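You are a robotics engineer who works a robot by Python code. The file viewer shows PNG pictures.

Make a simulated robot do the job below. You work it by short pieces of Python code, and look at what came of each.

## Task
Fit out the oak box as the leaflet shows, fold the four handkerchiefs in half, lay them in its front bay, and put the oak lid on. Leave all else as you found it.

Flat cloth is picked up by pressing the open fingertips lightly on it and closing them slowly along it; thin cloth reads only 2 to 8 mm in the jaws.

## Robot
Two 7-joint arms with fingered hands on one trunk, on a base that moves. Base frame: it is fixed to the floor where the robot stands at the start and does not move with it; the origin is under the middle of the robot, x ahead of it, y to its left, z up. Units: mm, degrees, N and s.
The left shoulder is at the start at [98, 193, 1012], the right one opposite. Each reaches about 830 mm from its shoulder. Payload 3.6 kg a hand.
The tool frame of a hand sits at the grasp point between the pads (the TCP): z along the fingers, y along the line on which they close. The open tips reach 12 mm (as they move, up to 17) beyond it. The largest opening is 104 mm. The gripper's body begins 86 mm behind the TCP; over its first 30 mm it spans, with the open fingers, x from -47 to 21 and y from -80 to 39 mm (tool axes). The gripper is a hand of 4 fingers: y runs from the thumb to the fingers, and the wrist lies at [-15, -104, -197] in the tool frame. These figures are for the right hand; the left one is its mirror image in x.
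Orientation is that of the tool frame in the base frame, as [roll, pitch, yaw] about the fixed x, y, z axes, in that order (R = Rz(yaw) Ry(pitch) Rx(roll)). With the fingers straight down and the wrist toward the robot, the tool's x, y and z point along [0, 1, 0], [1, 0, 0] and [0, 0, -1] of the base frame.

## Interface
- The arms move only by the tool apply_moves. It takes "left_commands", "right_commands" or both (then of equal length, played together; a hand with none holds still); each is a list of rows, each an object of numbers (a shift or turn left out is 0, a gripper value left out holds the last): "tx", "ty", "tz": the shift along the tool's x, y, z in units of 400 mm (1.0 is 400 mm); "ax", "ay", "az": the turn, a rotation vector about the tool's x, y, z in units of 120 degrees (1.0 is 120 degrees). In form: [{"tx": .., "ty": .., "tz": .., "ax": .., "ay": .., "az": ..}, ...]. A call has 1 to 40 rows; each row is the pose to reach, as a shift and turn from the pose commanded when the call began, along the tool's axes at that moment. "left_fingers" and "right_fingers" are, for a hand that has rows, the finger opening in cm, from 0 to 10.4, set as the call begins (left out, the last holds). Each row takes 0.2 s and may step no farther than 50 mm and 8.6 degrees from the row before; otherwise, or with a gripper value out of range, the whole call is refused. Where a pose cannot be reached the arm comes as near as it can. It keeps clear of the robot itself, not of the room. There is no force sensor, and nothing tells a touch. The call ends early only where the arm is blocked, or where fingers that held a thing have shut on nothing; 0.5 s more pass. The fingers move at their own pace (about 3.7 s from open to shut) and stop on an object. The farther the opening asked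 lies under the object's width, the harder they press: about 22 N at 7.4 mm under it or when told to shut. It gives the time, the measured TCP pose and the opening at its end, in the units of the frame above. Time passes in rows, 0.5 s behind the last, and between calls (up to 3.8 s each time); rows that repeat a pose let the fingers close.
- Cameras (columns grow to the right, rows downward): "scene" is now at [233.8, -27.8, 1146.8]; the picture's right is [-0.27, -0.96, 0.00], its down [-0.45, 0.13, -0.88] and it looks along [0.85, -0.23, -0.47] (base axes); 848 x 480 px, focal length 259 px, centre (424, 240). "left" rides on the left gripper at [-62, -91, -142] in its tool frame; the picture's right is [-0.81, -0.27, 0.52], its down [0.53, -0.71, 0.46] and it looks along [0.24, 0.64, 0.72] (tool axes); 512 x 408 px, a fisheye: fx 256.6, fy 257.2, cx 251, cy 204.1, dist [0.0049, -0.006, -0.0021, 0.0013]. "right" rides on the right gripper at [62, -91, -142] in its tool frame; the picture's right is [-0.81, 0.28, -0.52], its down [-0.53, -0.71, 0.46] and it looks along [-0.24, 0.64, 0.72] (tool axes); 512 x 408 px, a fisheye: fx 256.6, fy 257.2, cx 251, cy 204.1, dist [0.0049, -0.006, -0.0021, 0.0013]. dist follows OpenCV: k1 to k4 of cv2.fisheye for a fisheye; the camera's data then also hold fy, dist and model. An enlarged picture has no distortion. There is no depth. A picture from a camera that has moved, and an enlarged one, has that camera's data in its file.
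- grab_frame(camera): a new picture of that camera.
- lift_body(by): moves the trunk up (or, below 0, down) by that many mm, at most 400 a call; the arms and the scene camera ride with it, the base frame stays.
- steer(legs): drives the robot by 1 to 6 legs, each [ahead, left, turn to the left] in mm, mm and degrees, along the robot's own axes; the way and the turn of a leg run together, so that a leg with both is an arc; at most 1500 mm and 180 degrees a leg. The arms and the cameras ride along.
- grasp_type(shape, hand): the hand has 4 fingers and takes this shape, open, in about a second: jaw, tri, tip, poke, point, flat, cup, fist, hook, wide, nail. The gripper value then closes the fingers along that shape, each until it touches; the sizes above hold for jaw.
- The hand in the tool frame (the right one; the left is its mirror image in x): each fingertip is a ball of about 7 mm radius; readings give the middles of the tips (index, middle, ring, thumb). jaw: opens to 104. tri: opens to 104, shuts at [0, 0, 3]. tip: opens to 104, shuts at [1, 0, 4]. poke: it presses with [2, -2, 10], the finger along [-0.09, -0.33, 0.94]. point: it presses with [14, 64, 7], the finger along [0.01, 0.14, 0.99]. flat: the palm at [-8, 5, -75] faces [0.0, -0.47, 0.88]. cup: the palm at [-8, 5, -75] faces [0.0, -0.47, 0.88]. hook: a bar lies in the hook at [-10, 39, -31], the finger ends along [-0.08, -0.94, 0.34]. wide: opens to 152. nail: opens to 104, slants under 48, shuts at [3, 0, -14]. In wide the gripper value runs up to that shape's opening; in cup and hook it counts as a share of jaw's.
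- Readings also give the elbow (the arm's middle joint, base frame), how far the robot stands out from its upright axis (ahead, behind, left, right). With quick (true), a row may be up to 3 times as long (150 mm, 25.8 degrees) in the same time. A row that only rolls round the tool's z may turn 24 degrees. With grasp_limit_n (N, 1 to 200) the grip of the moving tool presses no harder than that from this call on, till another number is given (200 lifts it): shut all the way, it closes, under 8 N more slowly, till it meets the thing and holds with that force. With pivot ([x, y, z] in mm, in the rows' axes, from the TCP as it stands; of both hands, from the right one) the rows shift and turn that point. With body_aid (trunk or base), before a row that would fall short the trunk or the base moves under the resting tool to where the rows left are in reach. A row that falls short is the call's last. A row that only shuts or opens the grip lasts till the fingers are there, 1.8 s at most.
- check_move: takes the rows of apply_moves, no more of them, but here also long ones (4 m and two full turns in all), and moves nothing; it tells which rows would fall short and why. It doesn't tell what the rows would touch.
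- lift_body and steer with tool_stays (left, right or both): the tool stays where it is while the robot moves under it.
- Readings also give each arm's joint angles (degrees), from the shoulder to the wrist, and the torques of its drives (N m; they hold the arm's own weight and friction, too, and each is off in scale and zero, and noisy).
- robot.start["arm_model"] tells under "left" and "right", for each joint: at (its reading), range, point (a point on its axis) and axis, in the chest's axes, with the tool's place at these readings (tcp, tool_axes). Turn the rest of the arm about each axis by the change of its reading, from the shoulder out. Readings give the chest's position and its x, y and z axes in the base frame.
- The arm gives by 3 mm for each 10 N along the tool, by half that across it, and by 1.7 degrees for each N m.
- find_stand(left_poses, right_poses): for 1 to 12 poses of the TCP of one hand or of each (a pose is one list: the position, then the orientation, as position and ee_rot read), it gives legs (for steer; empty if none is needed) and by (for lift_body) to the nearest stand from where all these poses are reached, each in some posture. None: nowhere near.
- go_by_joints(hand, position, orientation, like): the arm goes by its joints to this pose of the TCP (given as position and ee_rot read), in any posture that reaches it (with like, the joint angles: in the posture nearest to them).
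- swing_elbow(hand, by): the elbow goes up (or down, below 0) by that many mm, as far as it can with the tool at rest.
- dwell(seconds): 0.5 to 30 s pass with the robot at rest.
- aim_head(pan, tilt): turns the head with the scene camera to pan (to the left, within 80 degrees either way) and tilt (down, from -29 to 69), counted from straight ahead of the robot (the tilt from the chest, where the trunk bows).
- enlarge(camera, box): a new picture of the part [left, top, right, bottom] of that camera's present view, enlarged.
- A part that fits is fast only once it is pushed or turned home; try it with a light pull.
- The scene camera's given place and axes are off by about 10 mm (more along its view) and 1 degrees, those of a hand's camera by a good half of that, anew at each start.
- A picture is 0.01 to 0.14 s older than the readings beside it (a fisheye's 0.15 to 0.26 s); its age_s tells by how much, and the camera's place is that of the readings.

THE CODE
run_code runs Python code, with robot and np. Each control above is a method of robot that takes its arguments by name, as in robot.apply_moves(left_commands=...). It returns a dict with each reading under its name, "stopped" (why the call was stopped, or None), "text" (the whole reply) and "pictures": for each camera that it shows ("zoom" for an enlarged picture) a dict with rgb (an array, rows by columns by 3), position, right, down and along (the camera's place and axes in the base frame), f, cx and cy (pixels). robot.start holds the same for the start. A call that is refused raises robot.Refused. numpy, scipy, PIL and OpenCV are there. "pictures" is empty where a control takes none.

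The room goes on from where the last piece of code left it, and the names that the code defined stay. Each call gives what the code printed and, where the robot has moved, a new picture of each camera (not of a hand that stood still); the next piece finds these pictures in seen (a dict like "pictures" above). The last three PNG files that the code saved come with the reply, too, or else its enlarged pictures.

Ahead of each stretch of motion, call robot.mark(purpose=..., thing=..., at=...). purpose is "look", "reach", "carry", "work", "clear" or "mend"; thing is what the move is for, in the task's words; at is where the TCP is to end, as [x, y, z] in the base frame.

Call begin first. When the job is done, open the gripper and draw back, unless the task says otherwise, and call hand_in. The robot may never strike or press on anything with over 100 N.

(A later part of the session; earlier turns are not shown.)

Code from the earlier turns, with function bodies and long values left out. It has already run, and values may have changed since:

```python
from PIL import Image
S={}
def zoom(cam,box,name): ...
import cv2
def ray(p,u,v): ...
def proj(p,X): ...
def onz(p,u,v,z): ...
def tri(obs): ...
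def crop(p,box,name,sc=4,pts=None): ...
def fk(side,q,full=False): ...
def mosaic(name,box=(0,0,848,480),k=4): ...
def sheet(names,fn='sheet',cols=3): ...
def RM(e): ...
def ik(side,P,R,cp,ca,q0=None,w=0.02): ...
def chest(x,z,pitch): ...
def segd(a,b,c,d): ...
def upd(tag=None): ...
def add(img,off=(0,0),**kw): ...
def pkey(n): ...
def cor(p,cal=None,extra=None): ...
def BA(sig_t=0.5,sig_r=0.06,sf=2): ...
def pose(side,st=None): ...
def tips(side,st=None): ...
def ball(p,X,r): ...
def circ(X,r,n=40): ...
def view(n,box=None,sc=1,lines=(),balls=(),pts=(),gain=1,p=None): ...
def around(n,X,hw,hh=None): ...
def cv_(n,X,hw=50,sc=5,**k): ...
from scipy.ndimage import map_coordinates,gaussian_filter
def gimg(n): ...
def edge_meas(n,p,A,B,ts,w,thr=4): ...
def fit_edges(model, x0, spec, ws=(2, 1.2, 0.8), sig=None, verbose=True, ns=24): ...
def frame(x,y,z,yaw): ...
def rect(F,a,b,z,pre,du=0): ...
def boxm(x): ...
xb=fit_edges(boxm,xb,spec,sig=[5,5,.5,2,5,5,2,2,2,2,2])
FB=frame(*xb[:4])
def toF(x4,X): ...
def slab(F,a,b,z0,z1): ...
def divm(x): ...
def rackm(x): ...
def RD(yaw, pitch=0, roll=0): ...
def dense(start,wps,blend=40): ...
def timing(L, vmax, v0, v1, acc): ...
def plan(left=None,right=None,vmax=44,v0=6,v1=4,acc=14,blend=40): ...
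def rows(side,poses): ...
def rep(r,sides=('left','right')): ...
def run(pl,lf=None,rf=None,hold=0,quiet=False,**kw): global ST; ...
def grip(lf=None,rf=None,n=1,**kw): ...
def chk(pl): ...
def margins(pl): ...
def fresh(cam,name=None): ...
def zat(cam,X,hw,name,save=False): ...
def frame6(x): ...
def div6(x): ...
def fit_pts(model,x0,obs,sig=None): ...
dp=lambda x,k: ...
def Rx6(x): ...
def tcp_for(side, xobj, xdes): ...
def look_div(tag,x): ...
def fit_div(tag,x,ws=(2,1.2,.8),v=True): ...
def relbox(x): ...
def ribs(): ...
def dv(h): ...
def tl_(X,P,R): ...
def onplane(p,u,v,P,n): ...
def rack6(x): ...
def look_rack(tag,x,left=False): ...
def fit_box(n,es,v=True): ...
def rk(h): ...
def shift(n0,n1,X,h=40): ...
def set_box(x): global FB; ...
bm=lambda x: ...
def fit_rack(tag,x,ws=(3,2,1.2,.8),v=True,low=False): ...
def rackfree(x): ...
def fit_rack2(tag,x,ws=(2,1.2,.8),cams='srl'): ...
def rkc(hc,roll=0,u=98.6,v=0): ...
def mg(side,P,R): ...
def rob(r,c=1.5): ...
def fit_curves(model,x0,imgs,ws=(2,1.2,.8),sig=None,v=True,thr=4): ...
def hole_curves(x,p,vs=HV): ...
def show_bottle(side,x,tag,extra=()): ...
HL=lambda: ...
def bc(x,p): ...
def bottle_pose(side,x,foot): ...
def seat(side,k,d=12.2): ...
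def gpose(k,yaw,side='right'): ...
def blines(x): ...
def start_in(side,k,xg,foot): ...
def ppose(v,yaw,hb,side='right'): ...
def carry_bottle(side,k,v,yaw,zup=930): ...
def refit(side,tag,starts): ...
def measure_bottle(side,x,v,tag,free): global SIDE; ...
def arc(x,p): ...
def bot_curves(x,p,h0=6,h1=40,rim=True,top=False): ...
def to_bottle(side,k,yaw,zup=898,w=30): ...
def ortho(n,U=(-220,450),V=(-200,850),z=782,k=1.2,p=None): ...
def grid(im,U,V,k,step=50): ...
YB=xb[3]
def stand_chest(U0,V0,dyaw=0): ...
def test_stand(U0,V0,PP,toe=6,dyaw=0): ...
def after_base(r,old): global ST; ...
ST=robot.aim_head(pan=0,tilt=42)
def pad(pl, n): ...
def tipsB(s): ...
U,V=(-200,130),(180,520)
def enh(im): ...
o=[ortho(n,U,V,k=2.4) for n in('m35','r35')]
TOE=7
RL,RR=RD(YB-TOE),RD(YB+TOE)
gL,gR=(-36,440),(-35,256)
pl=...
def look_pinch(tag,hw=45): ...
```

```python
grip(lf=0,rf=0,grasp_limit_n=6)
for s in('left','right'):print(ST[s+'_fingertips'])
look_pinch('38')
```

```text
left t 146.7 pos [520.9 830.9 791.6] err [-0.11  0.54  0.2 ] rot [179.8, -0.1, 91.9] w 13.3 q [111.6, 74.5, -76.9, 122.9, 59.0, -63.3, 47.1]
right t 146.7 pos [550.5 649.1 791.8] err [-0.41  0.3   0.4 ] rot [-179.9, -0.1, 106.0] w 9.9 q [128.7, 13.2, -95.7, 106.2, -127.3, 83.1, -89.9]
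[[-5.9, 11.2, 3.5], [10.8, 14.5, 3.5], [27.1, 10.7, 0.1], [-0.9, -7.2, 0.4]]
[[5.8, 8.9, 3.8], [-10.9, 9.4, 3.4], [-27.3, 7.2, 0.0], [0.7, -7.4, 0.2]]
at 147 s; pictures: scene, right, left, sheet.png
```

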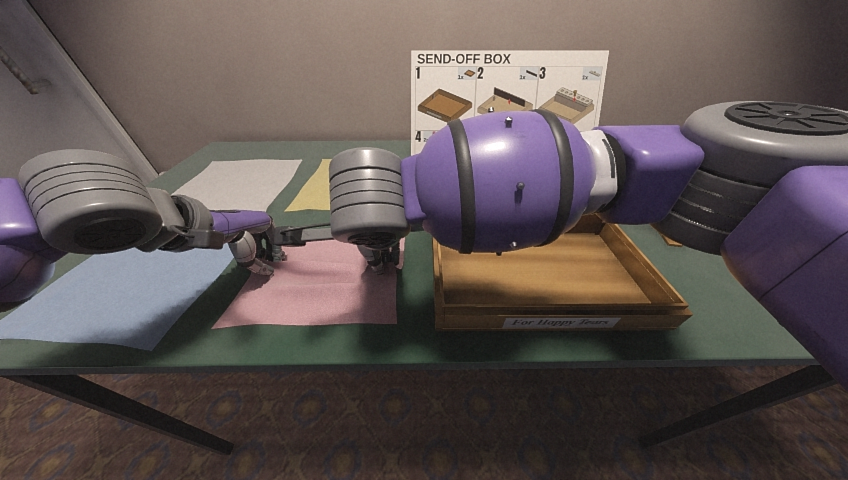

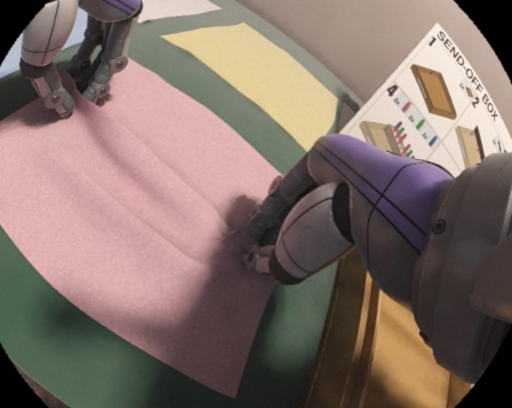

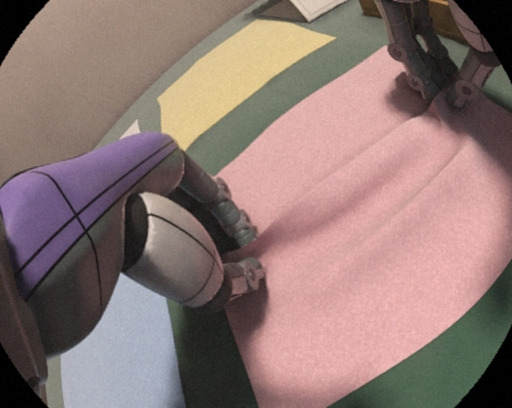

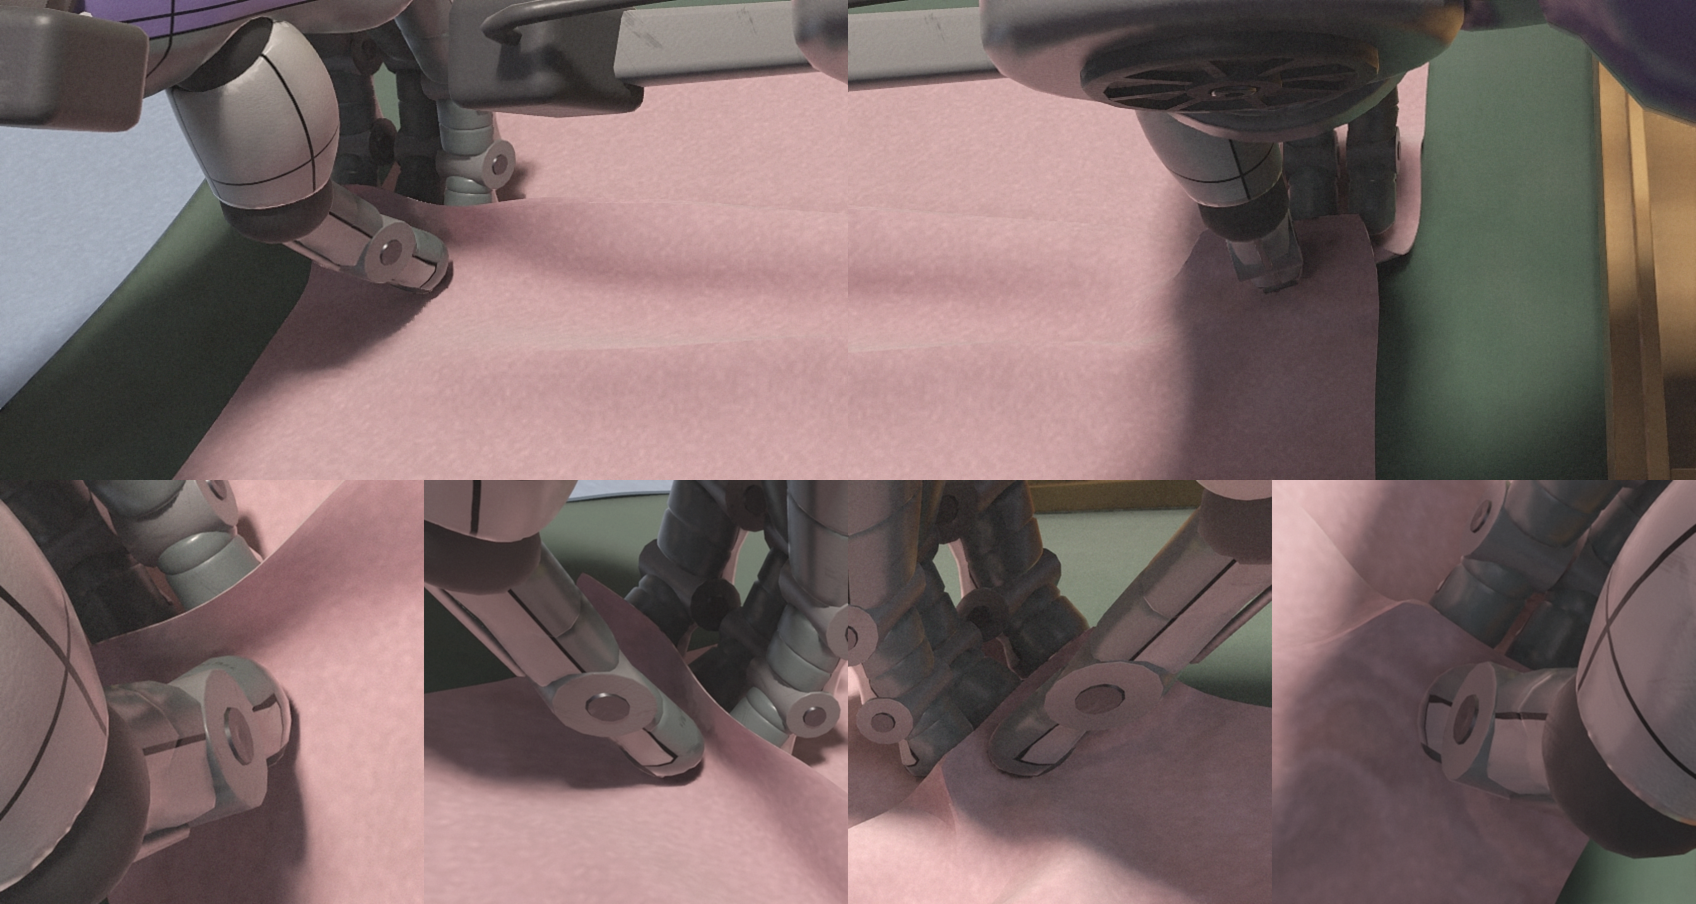

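```python
robot.mark(purpose="work", thing="pink handkerchief (fold by lifting its midline)", at=FB(*gR,180).tolist())
run(plan(left=[(FB(*gL,60),RL)],right=[(FB(*gR,60),RR)],vmax=14,v0=2,v1=8,acc=3))
for s in('left','right'):print(ST[s+'_fingertips'])
look_pinch('39')
```

```text
left t 148.5 pos [520.9 830.8 841.3] err [-0.11  0.44 -0.1 ] rot [179.8, -0.1, 91.9] w 9.9 q [116.3, 74.2, -72.3, 122.9, 66.2, -69.9, 44.1]
right t 148.5 pos [550.4 649.  841.2] err [-0.51  0.2  -0.2 ] rot [-179.9, 0.0, 106.0] w 7.5 q [133.3, 13.5, -91.4, 106.3, -121.3, 86.1, -92.5]
[[-5.7, 8.8, 3.1], [10.8, 11.2, 3.3], [27.4, 8.5, 0.4], [-0.9, -4.6, 1.3]]
[[6.5, 7.9, 2.6], [-11.6, 8.1, 2.8], [-26.6, 5.0, 0.4], [1.1, -6.8, 1.0]]
at 149 s; pictures: scene, right, left, sheet.png
```

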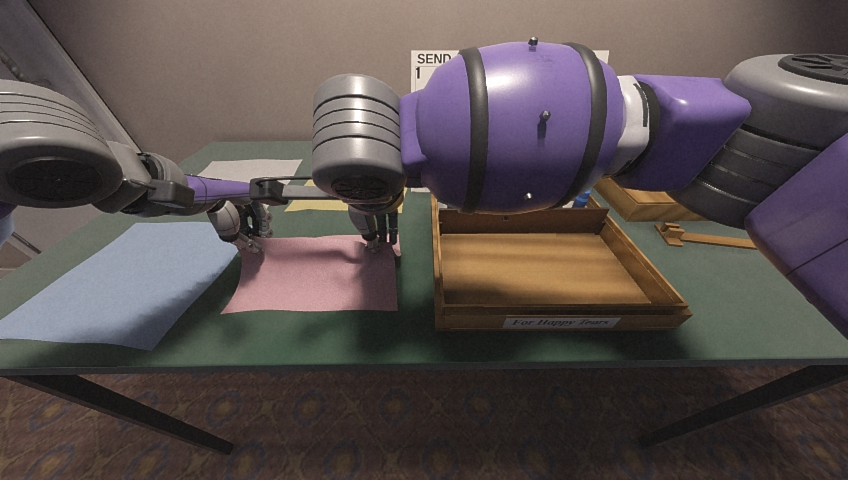

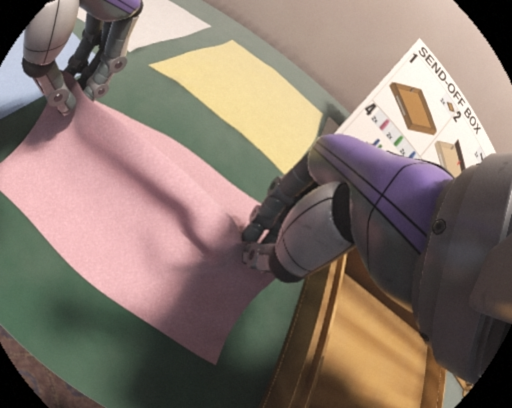

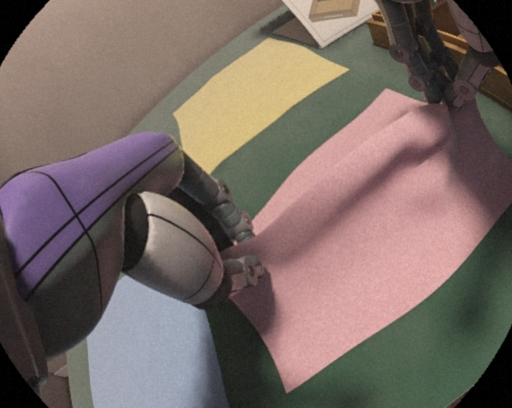

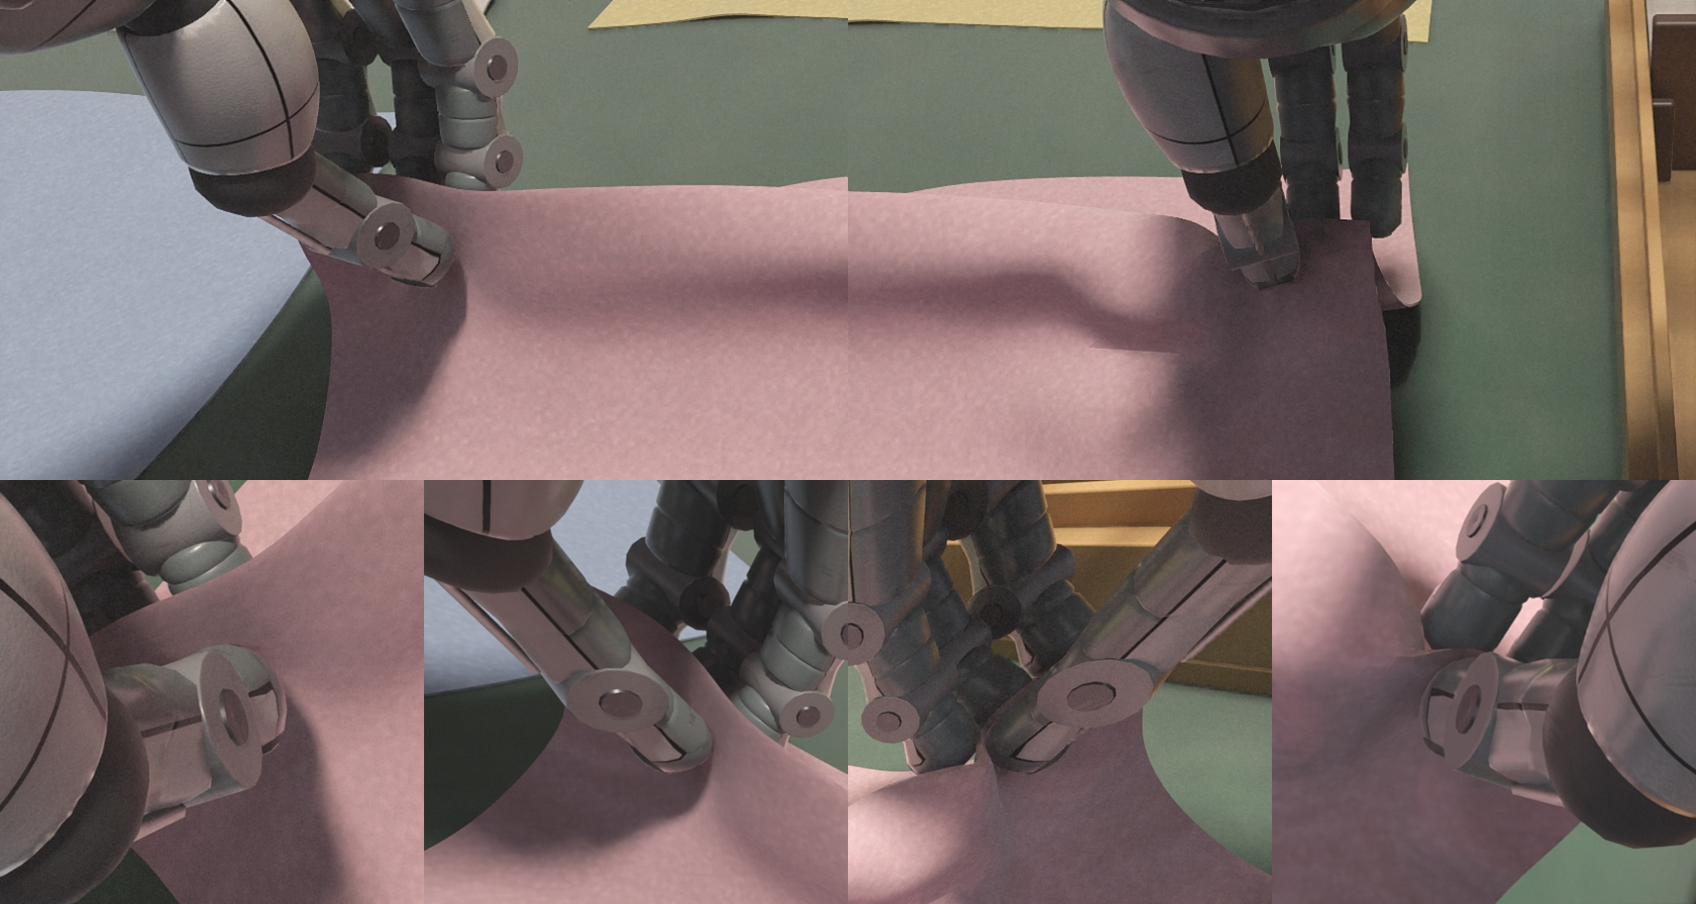

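```python
pl=plan(left=[(FB(gL[0],gL[1]+1,195),RL)],right=[(FB(gR[0],gR[1]-1,195),RR)],vmax=24,v0=6,v1=5,acc=6);margins(pl)
run(pl)
for s in('left','right'):print(ST[s+'_fingertips'])
mosaic('m40',(130,130,554,370));Image.fromarray(S['m40']['rgb']).save('a.png')
fresh('left','l40');fresh('right','r40')
```

```text
left [21, 22, 23, 24, 25, 27, 28, 27, 26] [132.  68. -64. 114.  81. -89.  38.]
right [29, 28, 27, 25, 24, 23, 22, 22, 22] [ 145.   12.  -80.   98. -107.   93. -102.]
left t 150.9 pos [520.8 831.6 976.9] err [-0.06  0.25  0.5 ] rot [179.8, -0.1, 91.9] w 9.9 q [131.9, 67.6, -63.6, 114.4, 80.7, -88.4, 38.1]
right t 150.9 pos [550.4 648.8 976.2] err [-0.66  0.98 -0.2 ] rot [-179.9, 0.0, 106.0] w 7.5 q [145.3, 12.1, -80.4, 98.2, -106.9, 93.6, -102.1]
[[-5.7, 8.8, 3.1], [10.8, 11.2, 3.3], [27.4, 8.5, 0.4], [-0.9, -4.6, 1.3]]
[[6.5, 7.9, 2.6], [-11.6, 8.1, 2.8], [-26.6, 5.0, 0.4], [1.1, -6.8, 1.0]]
at 152 s; pictures: scene, right, left, a.png
```

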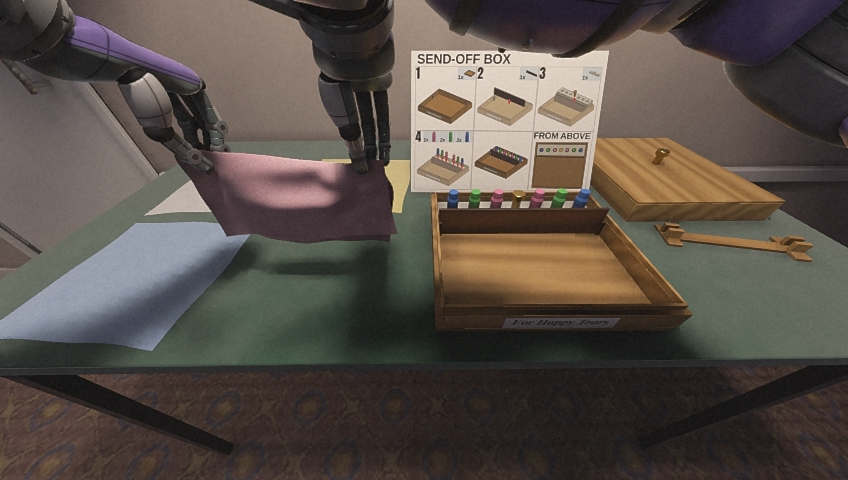

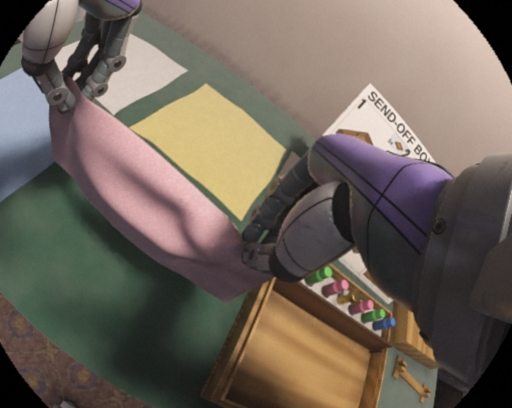

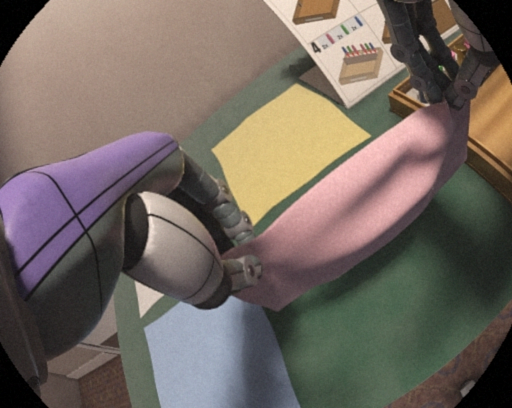

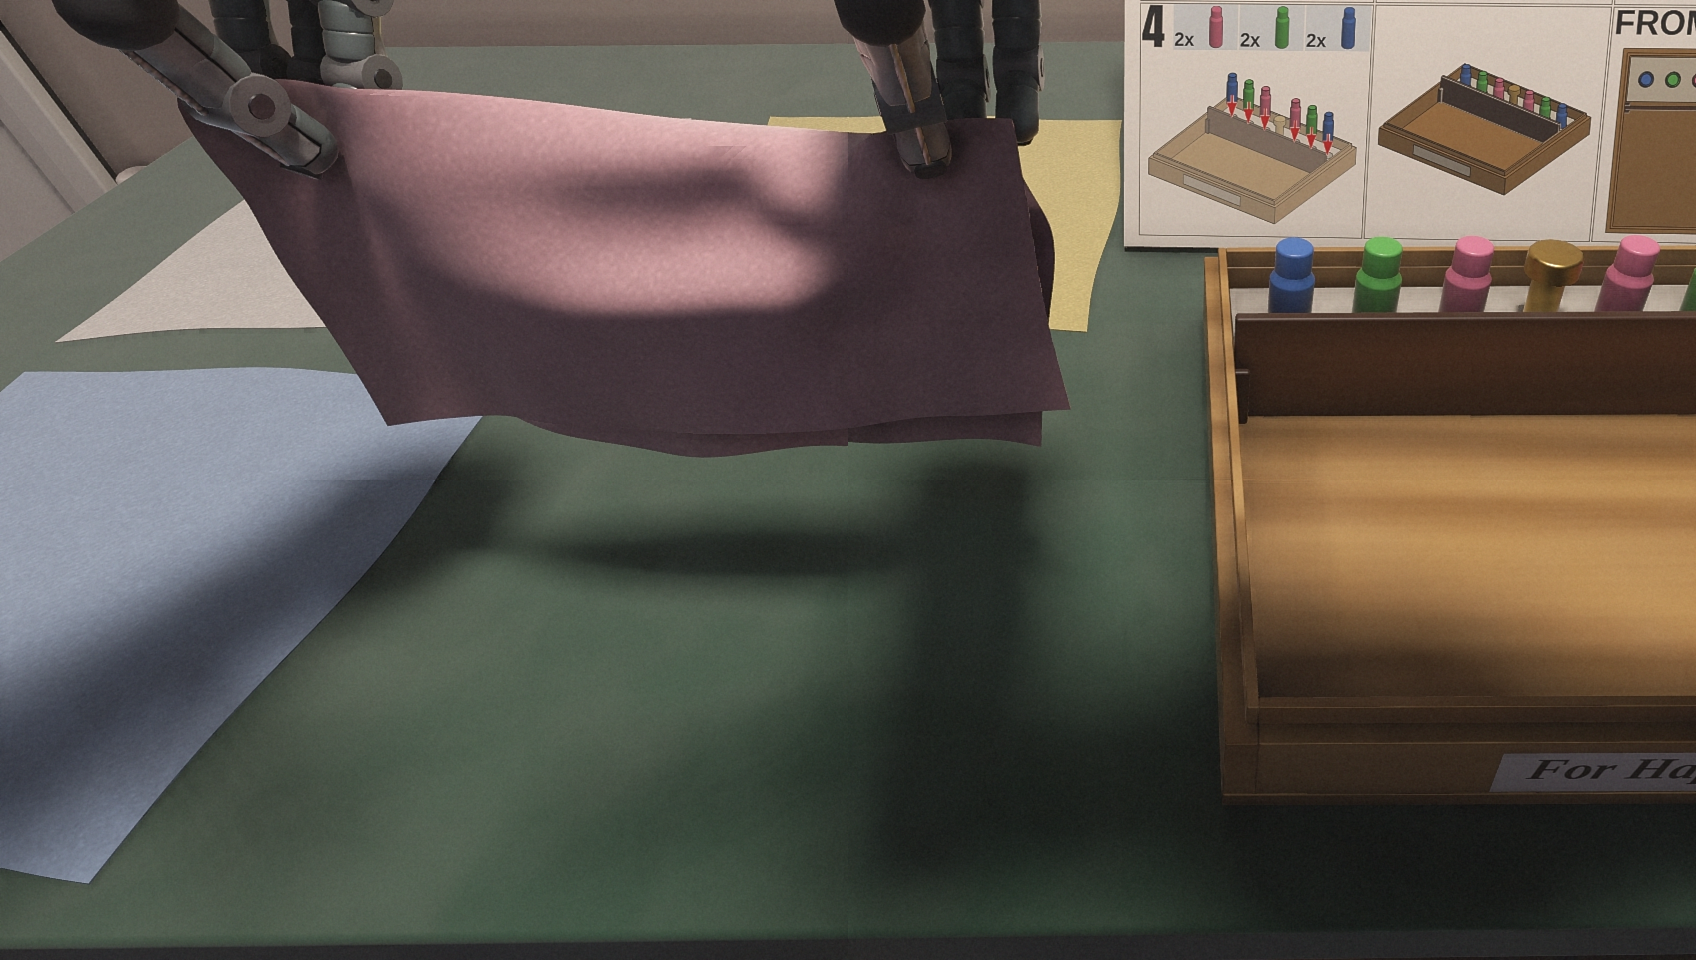

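```python
for nm,o in(('near L',[(cor('m40'),388,426),(cor('l40'),276,309)]),('near R',[(cor('m40'),1070,409),(cor('r40'),227,301)])):
    X,e=tri(o);print(nm,toF(xb,X),e)
un=FB(1,0,0)-FB(0,0,0)
for nm,(u,v) in dict(farR=(1041,446),farmid=(710,457),nearmid=(700,434),topR=(1014,119),topL=(178,100)).items():print(nm,toF(xb,onplane(cor('m40'),u,v,FB(-35,0,0),un)))
def both(u,v,h,half=93,skew=0,pitch=0):
    return (FB(u+skew,v+half,h),RD(YB-TOE,pitch)),(FB(u-skew,v-half,h),RD(YB+TOE,pitch))
def bplan(wps,**k):
    W=[both(*w) for w in wps];return plan(left=[w[0] for w in W],right=[w[1] for w in W],**k)
pl=bplan([(-105,-2,195),(-116,-2,150)],vmax=36,acc=7,v0=4,v1=8,blend=30);margins(pl);chk(pl)
```

```text
near L [-29.57 481.21  75.58] [1.1, 1.1]
near R [-38.09 220.52  88.42] [0.5, 0.5]
farR [-35.   233.    67.72]
farmid [-35.   361.38  62.88]
nearmid [-35.   361.55  74.78]
topR [-35.   229.06 199.59]
topL [-35.   473.8  206.82]
left [26, 25, 24, 22, 20, 18, 16, 15, 13, 12, 11, 11, 11, 11, 12, 12] [ 139.   10.  -77.  116.   69. -103.   94.]
right [21, 21, 21, 21, 21, 21, 21, 19, 17, 16, 16, 16, 16, 14, 12, 10] [ 137.   84.  -74.  134.  -96.   81. -136.]
16 rows: every row is in reach
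left fingertips at the last pose, as now bent (base frame): [[506.0, 468.0, 929.0], [507.0, 485.0, 929.0], [504.0, 501.0, 932.0], [492.0, 472.0, 931.0]]
right fingertips at the last pose, as now bent (base frame): [[532.0, 298.0, 929.0], [537.0, 281.0, 929.0], [538.0, 265.0, 932.0], [520.0, 289.0, 931.0]]
at 152 s; pictures: scene
```

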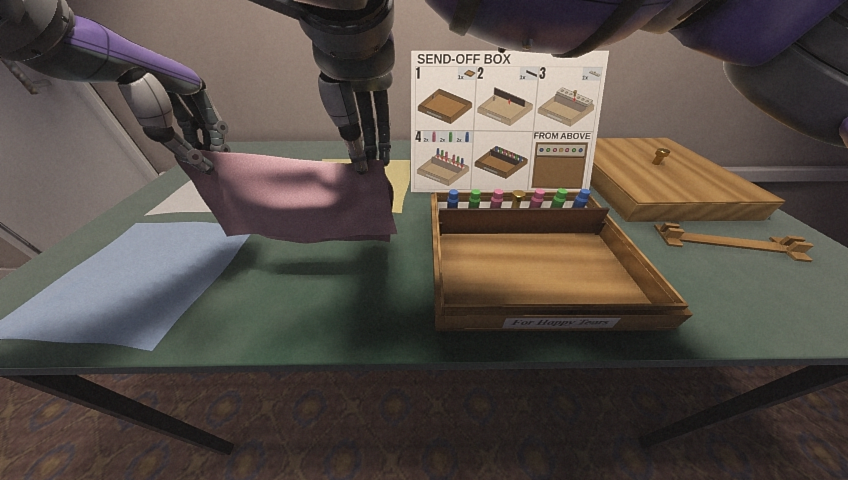

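```python
robot.mark(purpose="carry", thing="pink handkerchief", at=FB(9,-96,22).tolist())
pl=bplan([(-100,-3,195),(-117,-3,152)],vmax=34,acc=6,v0=4,v1=8,blend=30)
run(pl)
fresh('scene','s41');fresh('left','l41');fresh('right','r41')
```

```text
left t 155.9 pos [495.6 471.9 933.4] err [-0.4  -0.08  0.  ] rot [179.8, 0.3, 91.9] w 9.9 q [145.2, 11.4, -82.7, 116.0, 73.6, -96.6, 96.3]
right t 155.9 pos [525.1 289.  933.7] err [-0.12  0.71  0.3 ] rot [-179.9, 0.0, 106.0] w 7.5 q [136.1, 83.7, -71.8, 133.5, -96.0, 81.9, -136.2]
at 156 s; pictures: scene, right, left
```

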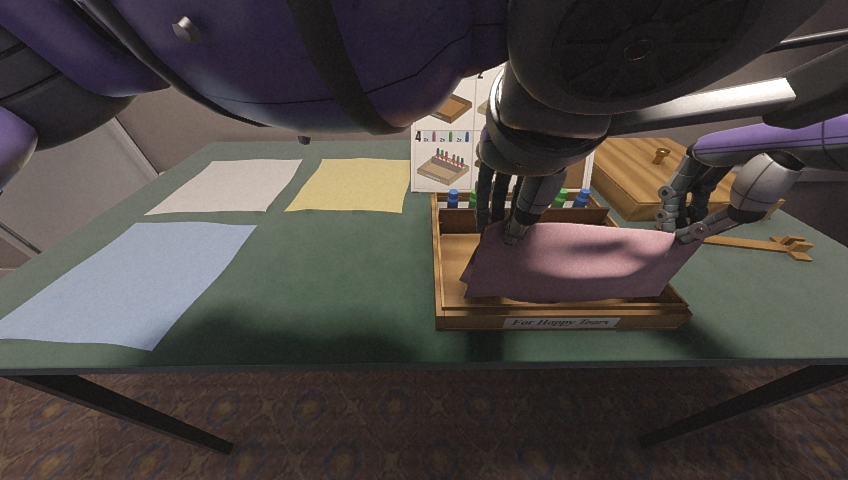

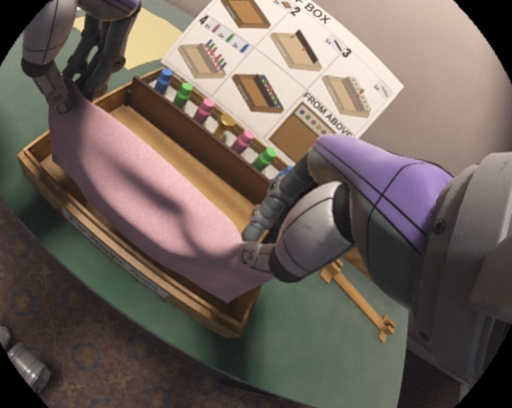

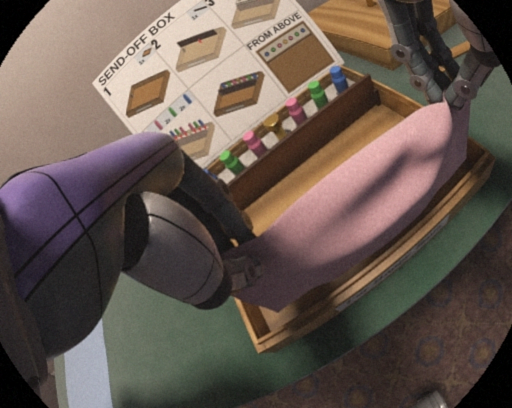

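```python
pl=bplan([(-110,-3,134),(-85,-3,113),(-50,-3,84),(-20,-3,55),(7,-3,24)],vmax=16,acc=5,v0=5,v1=4,blend=15);margins(pl)
run(pl)
mosaic('m42',(424,150,740,350));Image.fromarray(S['m42']['rgb']).save('a.png')
```

```text
left [19, 20, 21, 23, 24, 26, 27, 29, 31, 33, 34, 34, 34, 34] [131.  11. -96.  96.  56. -78.  84.]
right [10, 11, 12, 13, 15, 17, 19, 21, 23, 26, 28, 29, 31, 32] [ 121.   69.  -84.  112. -116.   62. -138.]
left t 159.7 pos [617.  490.9 806. ] err [-1.46 -0.56  0.6 ] rot [179.5, 0.3, 91.8] w 7.1 q [130.5, 11.3, -95.6, 96.7, 55.2, -78.3, 83.8]
right t 159.7 pos [646.6 308.5 806.4] err [-1.08  0.73  1.  ] rot [179.9, 0.0, 106.0] w 6.5 q [121.2, 69.5, -84.5, 112.6, -115.9, 61.3, -137.9]
at 160 s; pictures: scene, right, left, a.png
```

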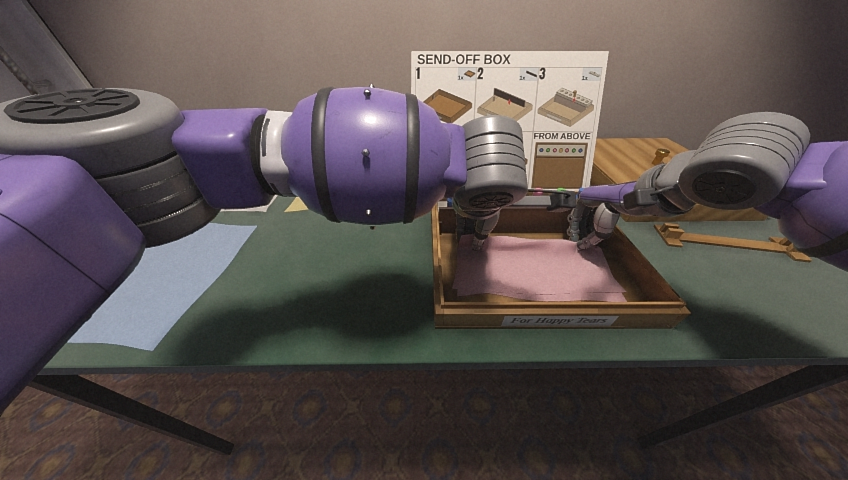

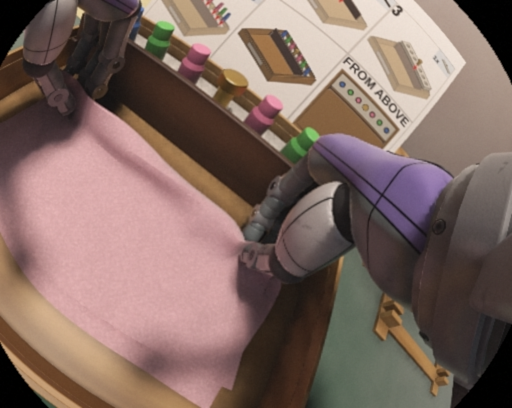

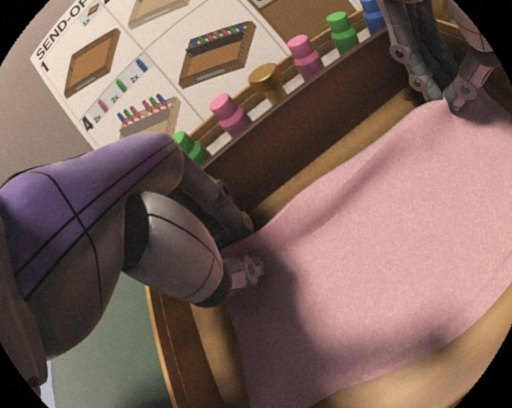

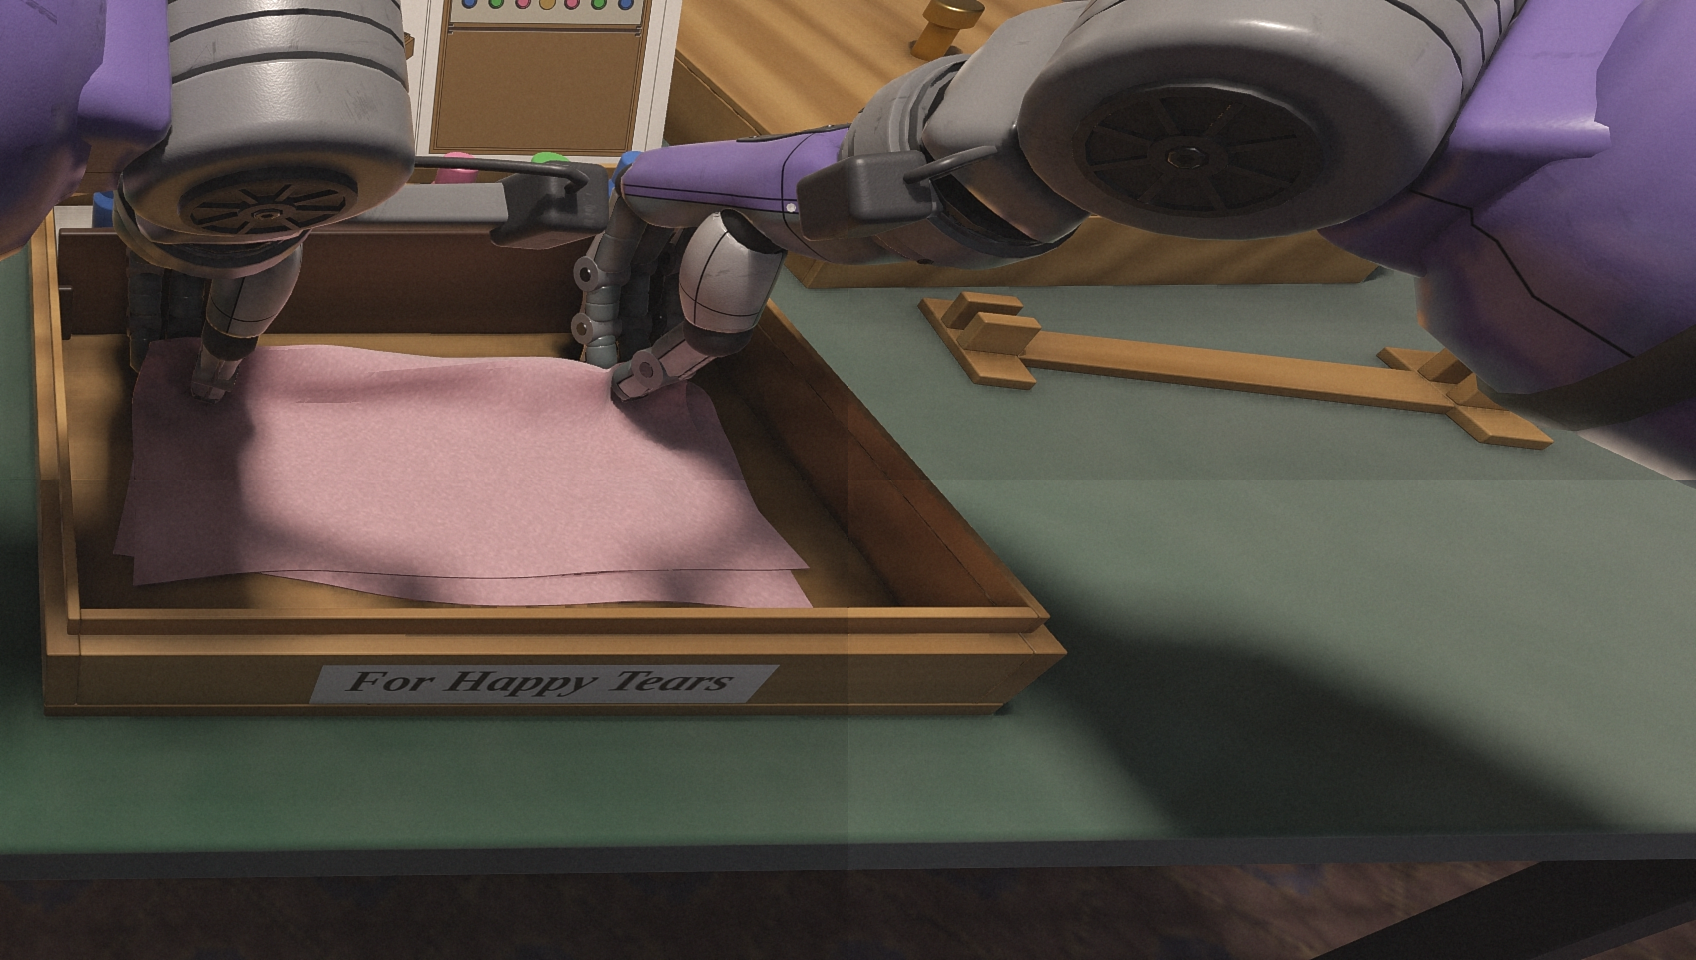

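```python
xb_old=xb.copy();FB0=frame(*xb[:4])
x=fit_pts(lambda x,k:frame(x[0],x[1],xb[2],x[2])(k),np.array([xb[0],xb[1],xb[3]]),[('m42',(-146,166.1,38.44),(46,655)),('m42',(-146,-166.1,38.44),(1067,652)),('m42',(-139.06,-159.13,48.5),(1050,616))])
x=fit_edges(bm,x,{'m42':['iF','lF','wF',('lL',.05,.6),('iR',.05,.5)]},ws=(1.5,1,.8));print(x,x-[xb[0],xb[1],xb[3]])
Pl,Rl=pose('left');Pr,Rr=pose('right')
zat('right',Pl+Rl@[0,20,-35],60,'a1');zat('left',Pr+Rr@[0,20,-35],60,'a2')
Fn=frame(x[0],x[1],xb[2],x[2])
L=list(rect(Fn,2.4,153.35,64.7,'d',54.1).values())
def toolgrid(P,R,x):
    return [[P+R@[x,y,-90],P+R@[x,y,10]] for y in(0,20,40,60)]+[[P+R@[x,0,z],P+R@[x,60,z]] for z in(0,-20,-40,-60,-80)]
sheet([view('a1',sc=1.6,lines=L+toolgrid(Pl,Rl,-6),gain=1.6),view('a2',sc=1.6,lines=L+toolgrid(Pr,Rr,6),gain=1.6)],cols=2)
```

```text
res [-0.9  0.   0.3 -0.4  0.6 -0.4]
m42:iF n19 -0.05/0.06 | m42:lF n24 0.07/0.04 | m42:wF n24 -0.03/0.01 | m42:lL n24 -0.23/0.11 | m42:iR n13 0.14/0.12 | 
[628.1  401.82   8.8 ] [ 2.42  0.34 -0.24]
at 160 s; pictures: sheet.png
```

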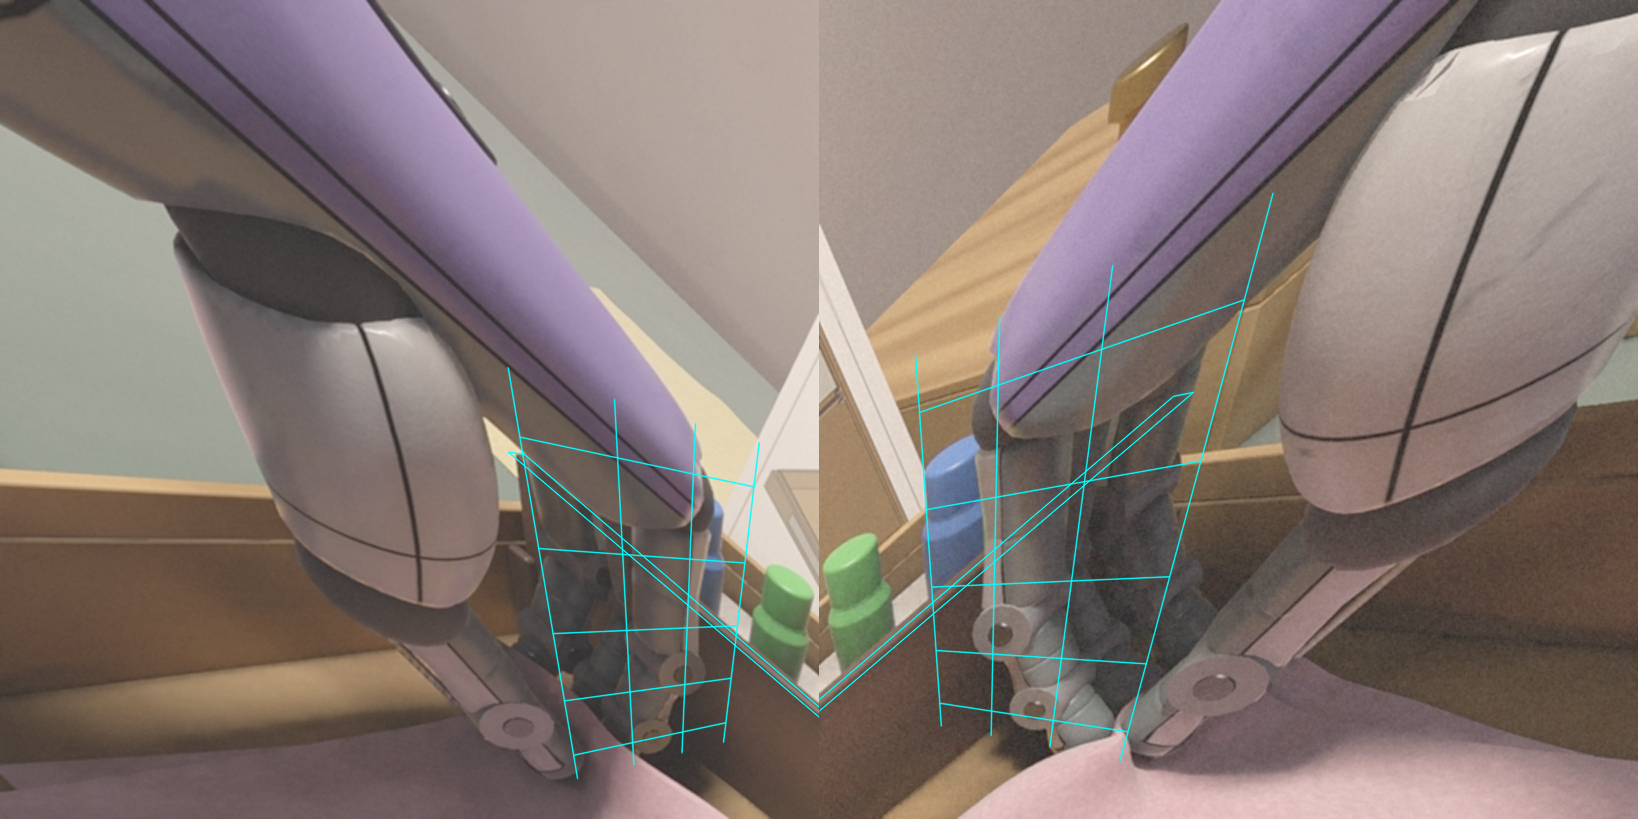

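```python
W=[both(1,-3,24),both(-2,-3,24)]
robot.mark(purpose="clear", thing="pink handkerchief", at=FB(-5,-96,110).tolist())
run({'left':[w[0] for w in W]+[W[1][0]],'right':[w[1] for w in W]+[W[1][1]]},lf=24,rf=24,grasp_limit_n=20)
run(bplan([(-3,-3,50),(-10,-3,112)],vmax=25,v0=5,v1=8,acc=8))
set_box(x)
mosaic('m43',(424,150,740,350));fresh('left','l43');fresh('right','r43')
U,V=(-170,90),(-190,190)
sheet([grid(ortho(n,U,V,z=790,k=2.2),U,V,2.2) for n in('m43','l43','r43')]+[view('m43',(0,180,1100,760),0.76)],cols=2)
```

```text
left t 161.0 pos [609.7 490.7 805.1] err [ 0.13  0.65 -0.3 ] rot [179.8, 0.3, 91.9] w 22.4 q [131.3, 11.6, -96.4, 98.4, 55.9, -78.5, 85.4]
right t 161.0 pos [638.7 306.8 805.8] err [-0.09  0.44  0.4 ] rot [-179.9, 0.0, 106.0] w 21.8 q [121.1, 70.7, -84.5, 114.5, -116.0, 61.7, -137.3]
left t 162.8 pos [602.  489.4 893.8] err [0.33 0.61 0.4 ] rot [179.8, 0.2, 91.9] w 22.4 q [139.0, 11.8, -89.2, 98.2, 65.3, -84.7, 80.9]
right t 162.8 pos [630.2 306.  893.7] err [-0.69  0.9   0.3 ] rot [-180.0, 0.0, 106.0] w 21.8 q [129.2, 70.4, -77.5, 114.5, -106.0, 73.4, -141.2]
at 163 s; pictures: scene, right, left, sheet.png
```

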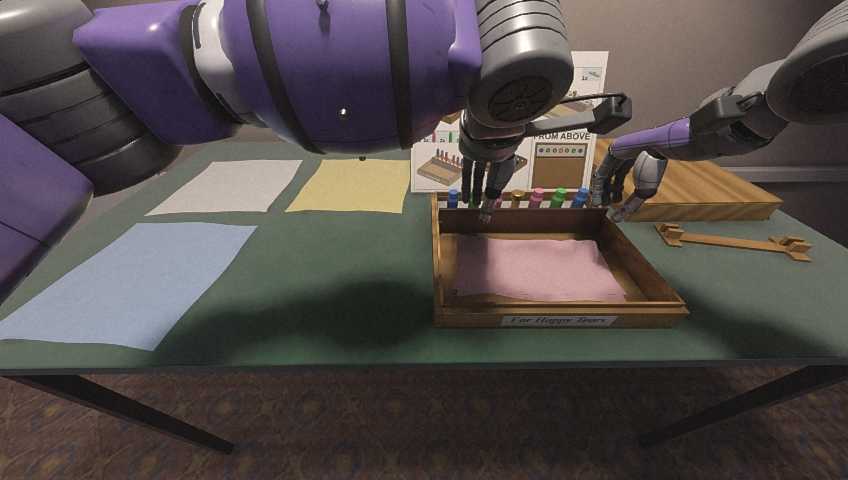

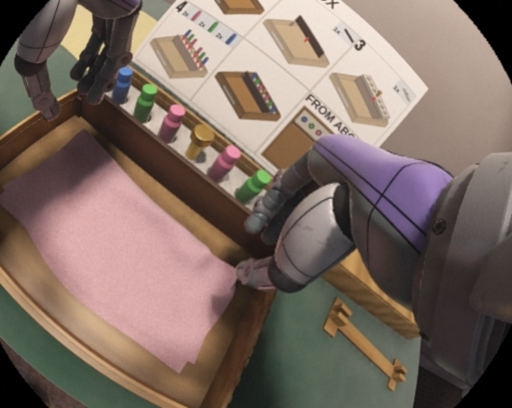

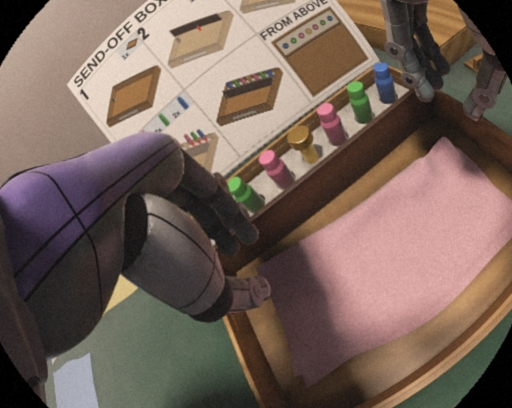

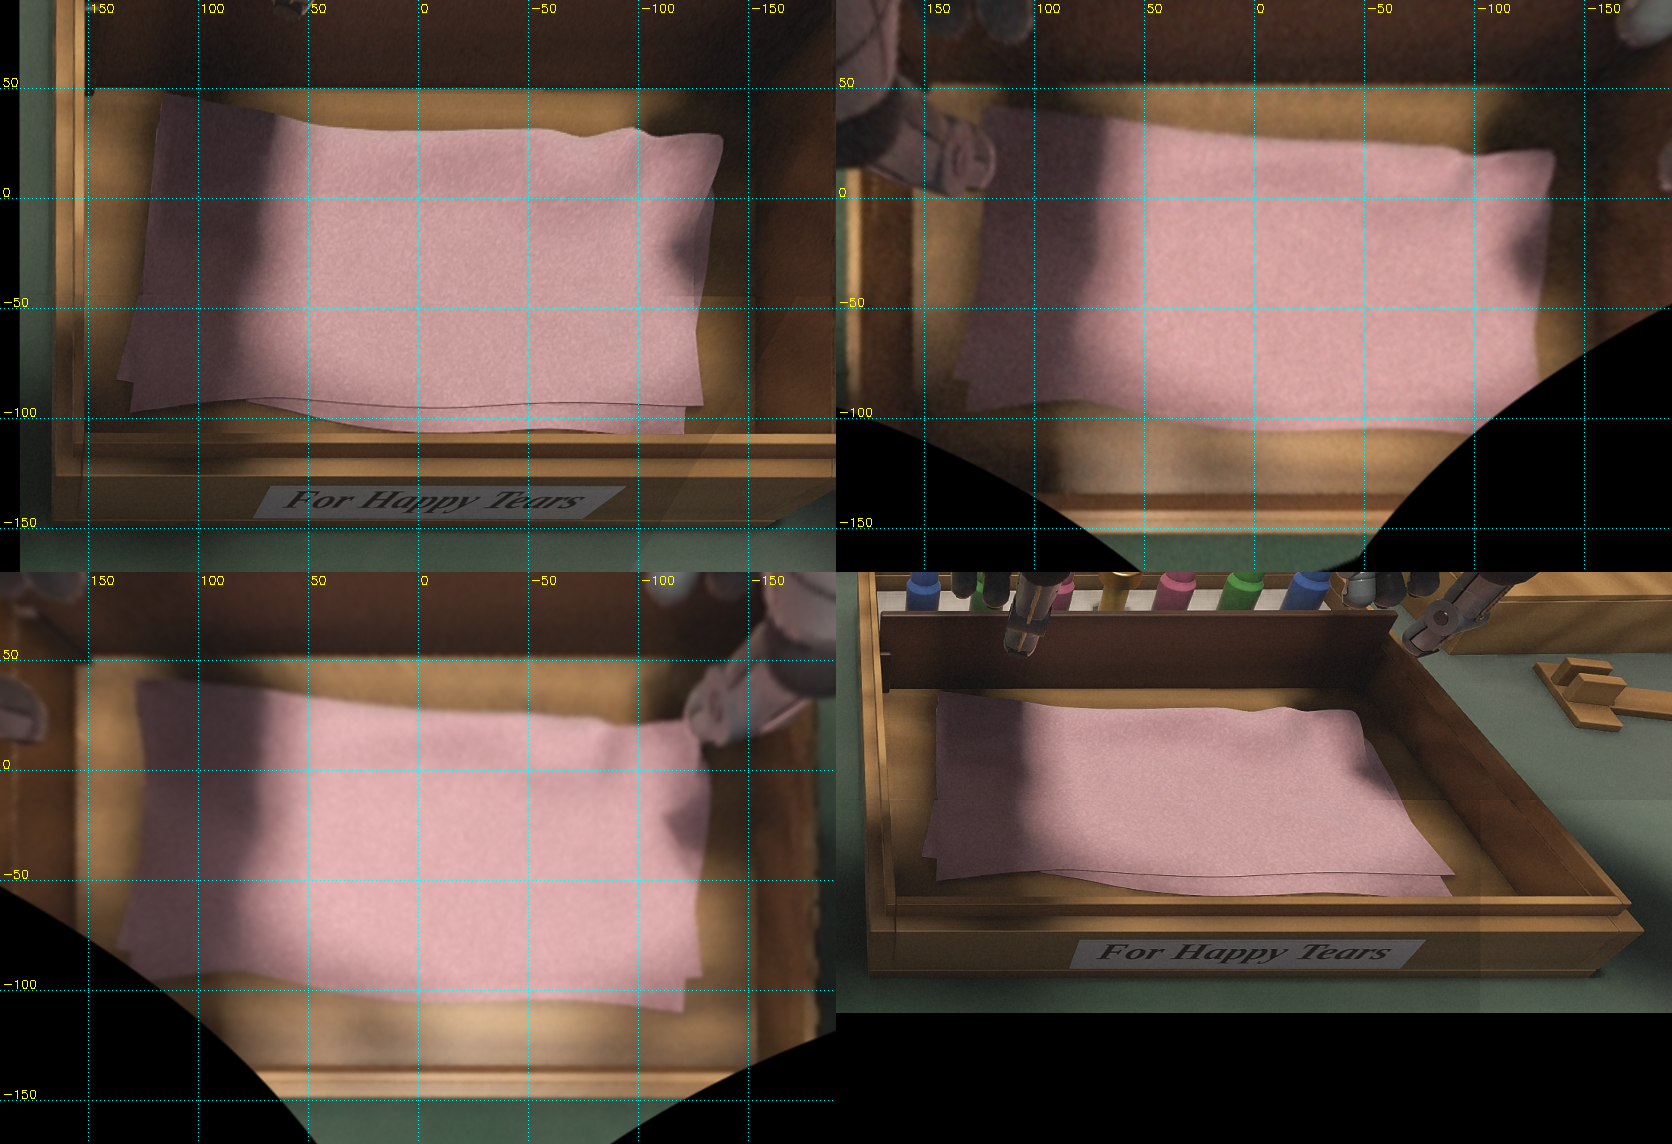

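```python
FB0=frame(*xb_old[:4]);YB0=xb_old[3]
def steer_to(U0,V0,dyaw=0):
    x,y,h=ST['robot x, y, heading'];T=FB(U0,V0,0)[:2]-[x,y];dt=xb[3]+dyaw-h
    if abs(dt)<0.8:dt=0
    a=np.radians(h+dt/2);leg=[T[0]*np.cos(a)+T[1]*np.sin(a),-T[0]*np.sin(a)+T[1]*np.cos(a),dt]
    after_base(robot.steer(legs=[[float(v) for v in leg]]),None)
robot.mark(purpose="reach", thing="blue handkerchief", at=FB(-39,563,10).tolist())
steer_to(-562,520)
mosaic('m44',(130,140,554,380))
U,V=(-210,430),(200,840)
Image.fromarray(grid(ortho('m44',U,V,k=2),U,V,2)).save('a.png')
```

```text
t 166.2 base [-10.4, 831.4, 9.9] [-565.29  522.18 -781.4 ] None {'left': array([-12.88, 441.85, 112.4 ]), 'right': array([-10.96, 256.17, 112.3 ])}
at 166 s; pictures: scene, right, left, a.png
```

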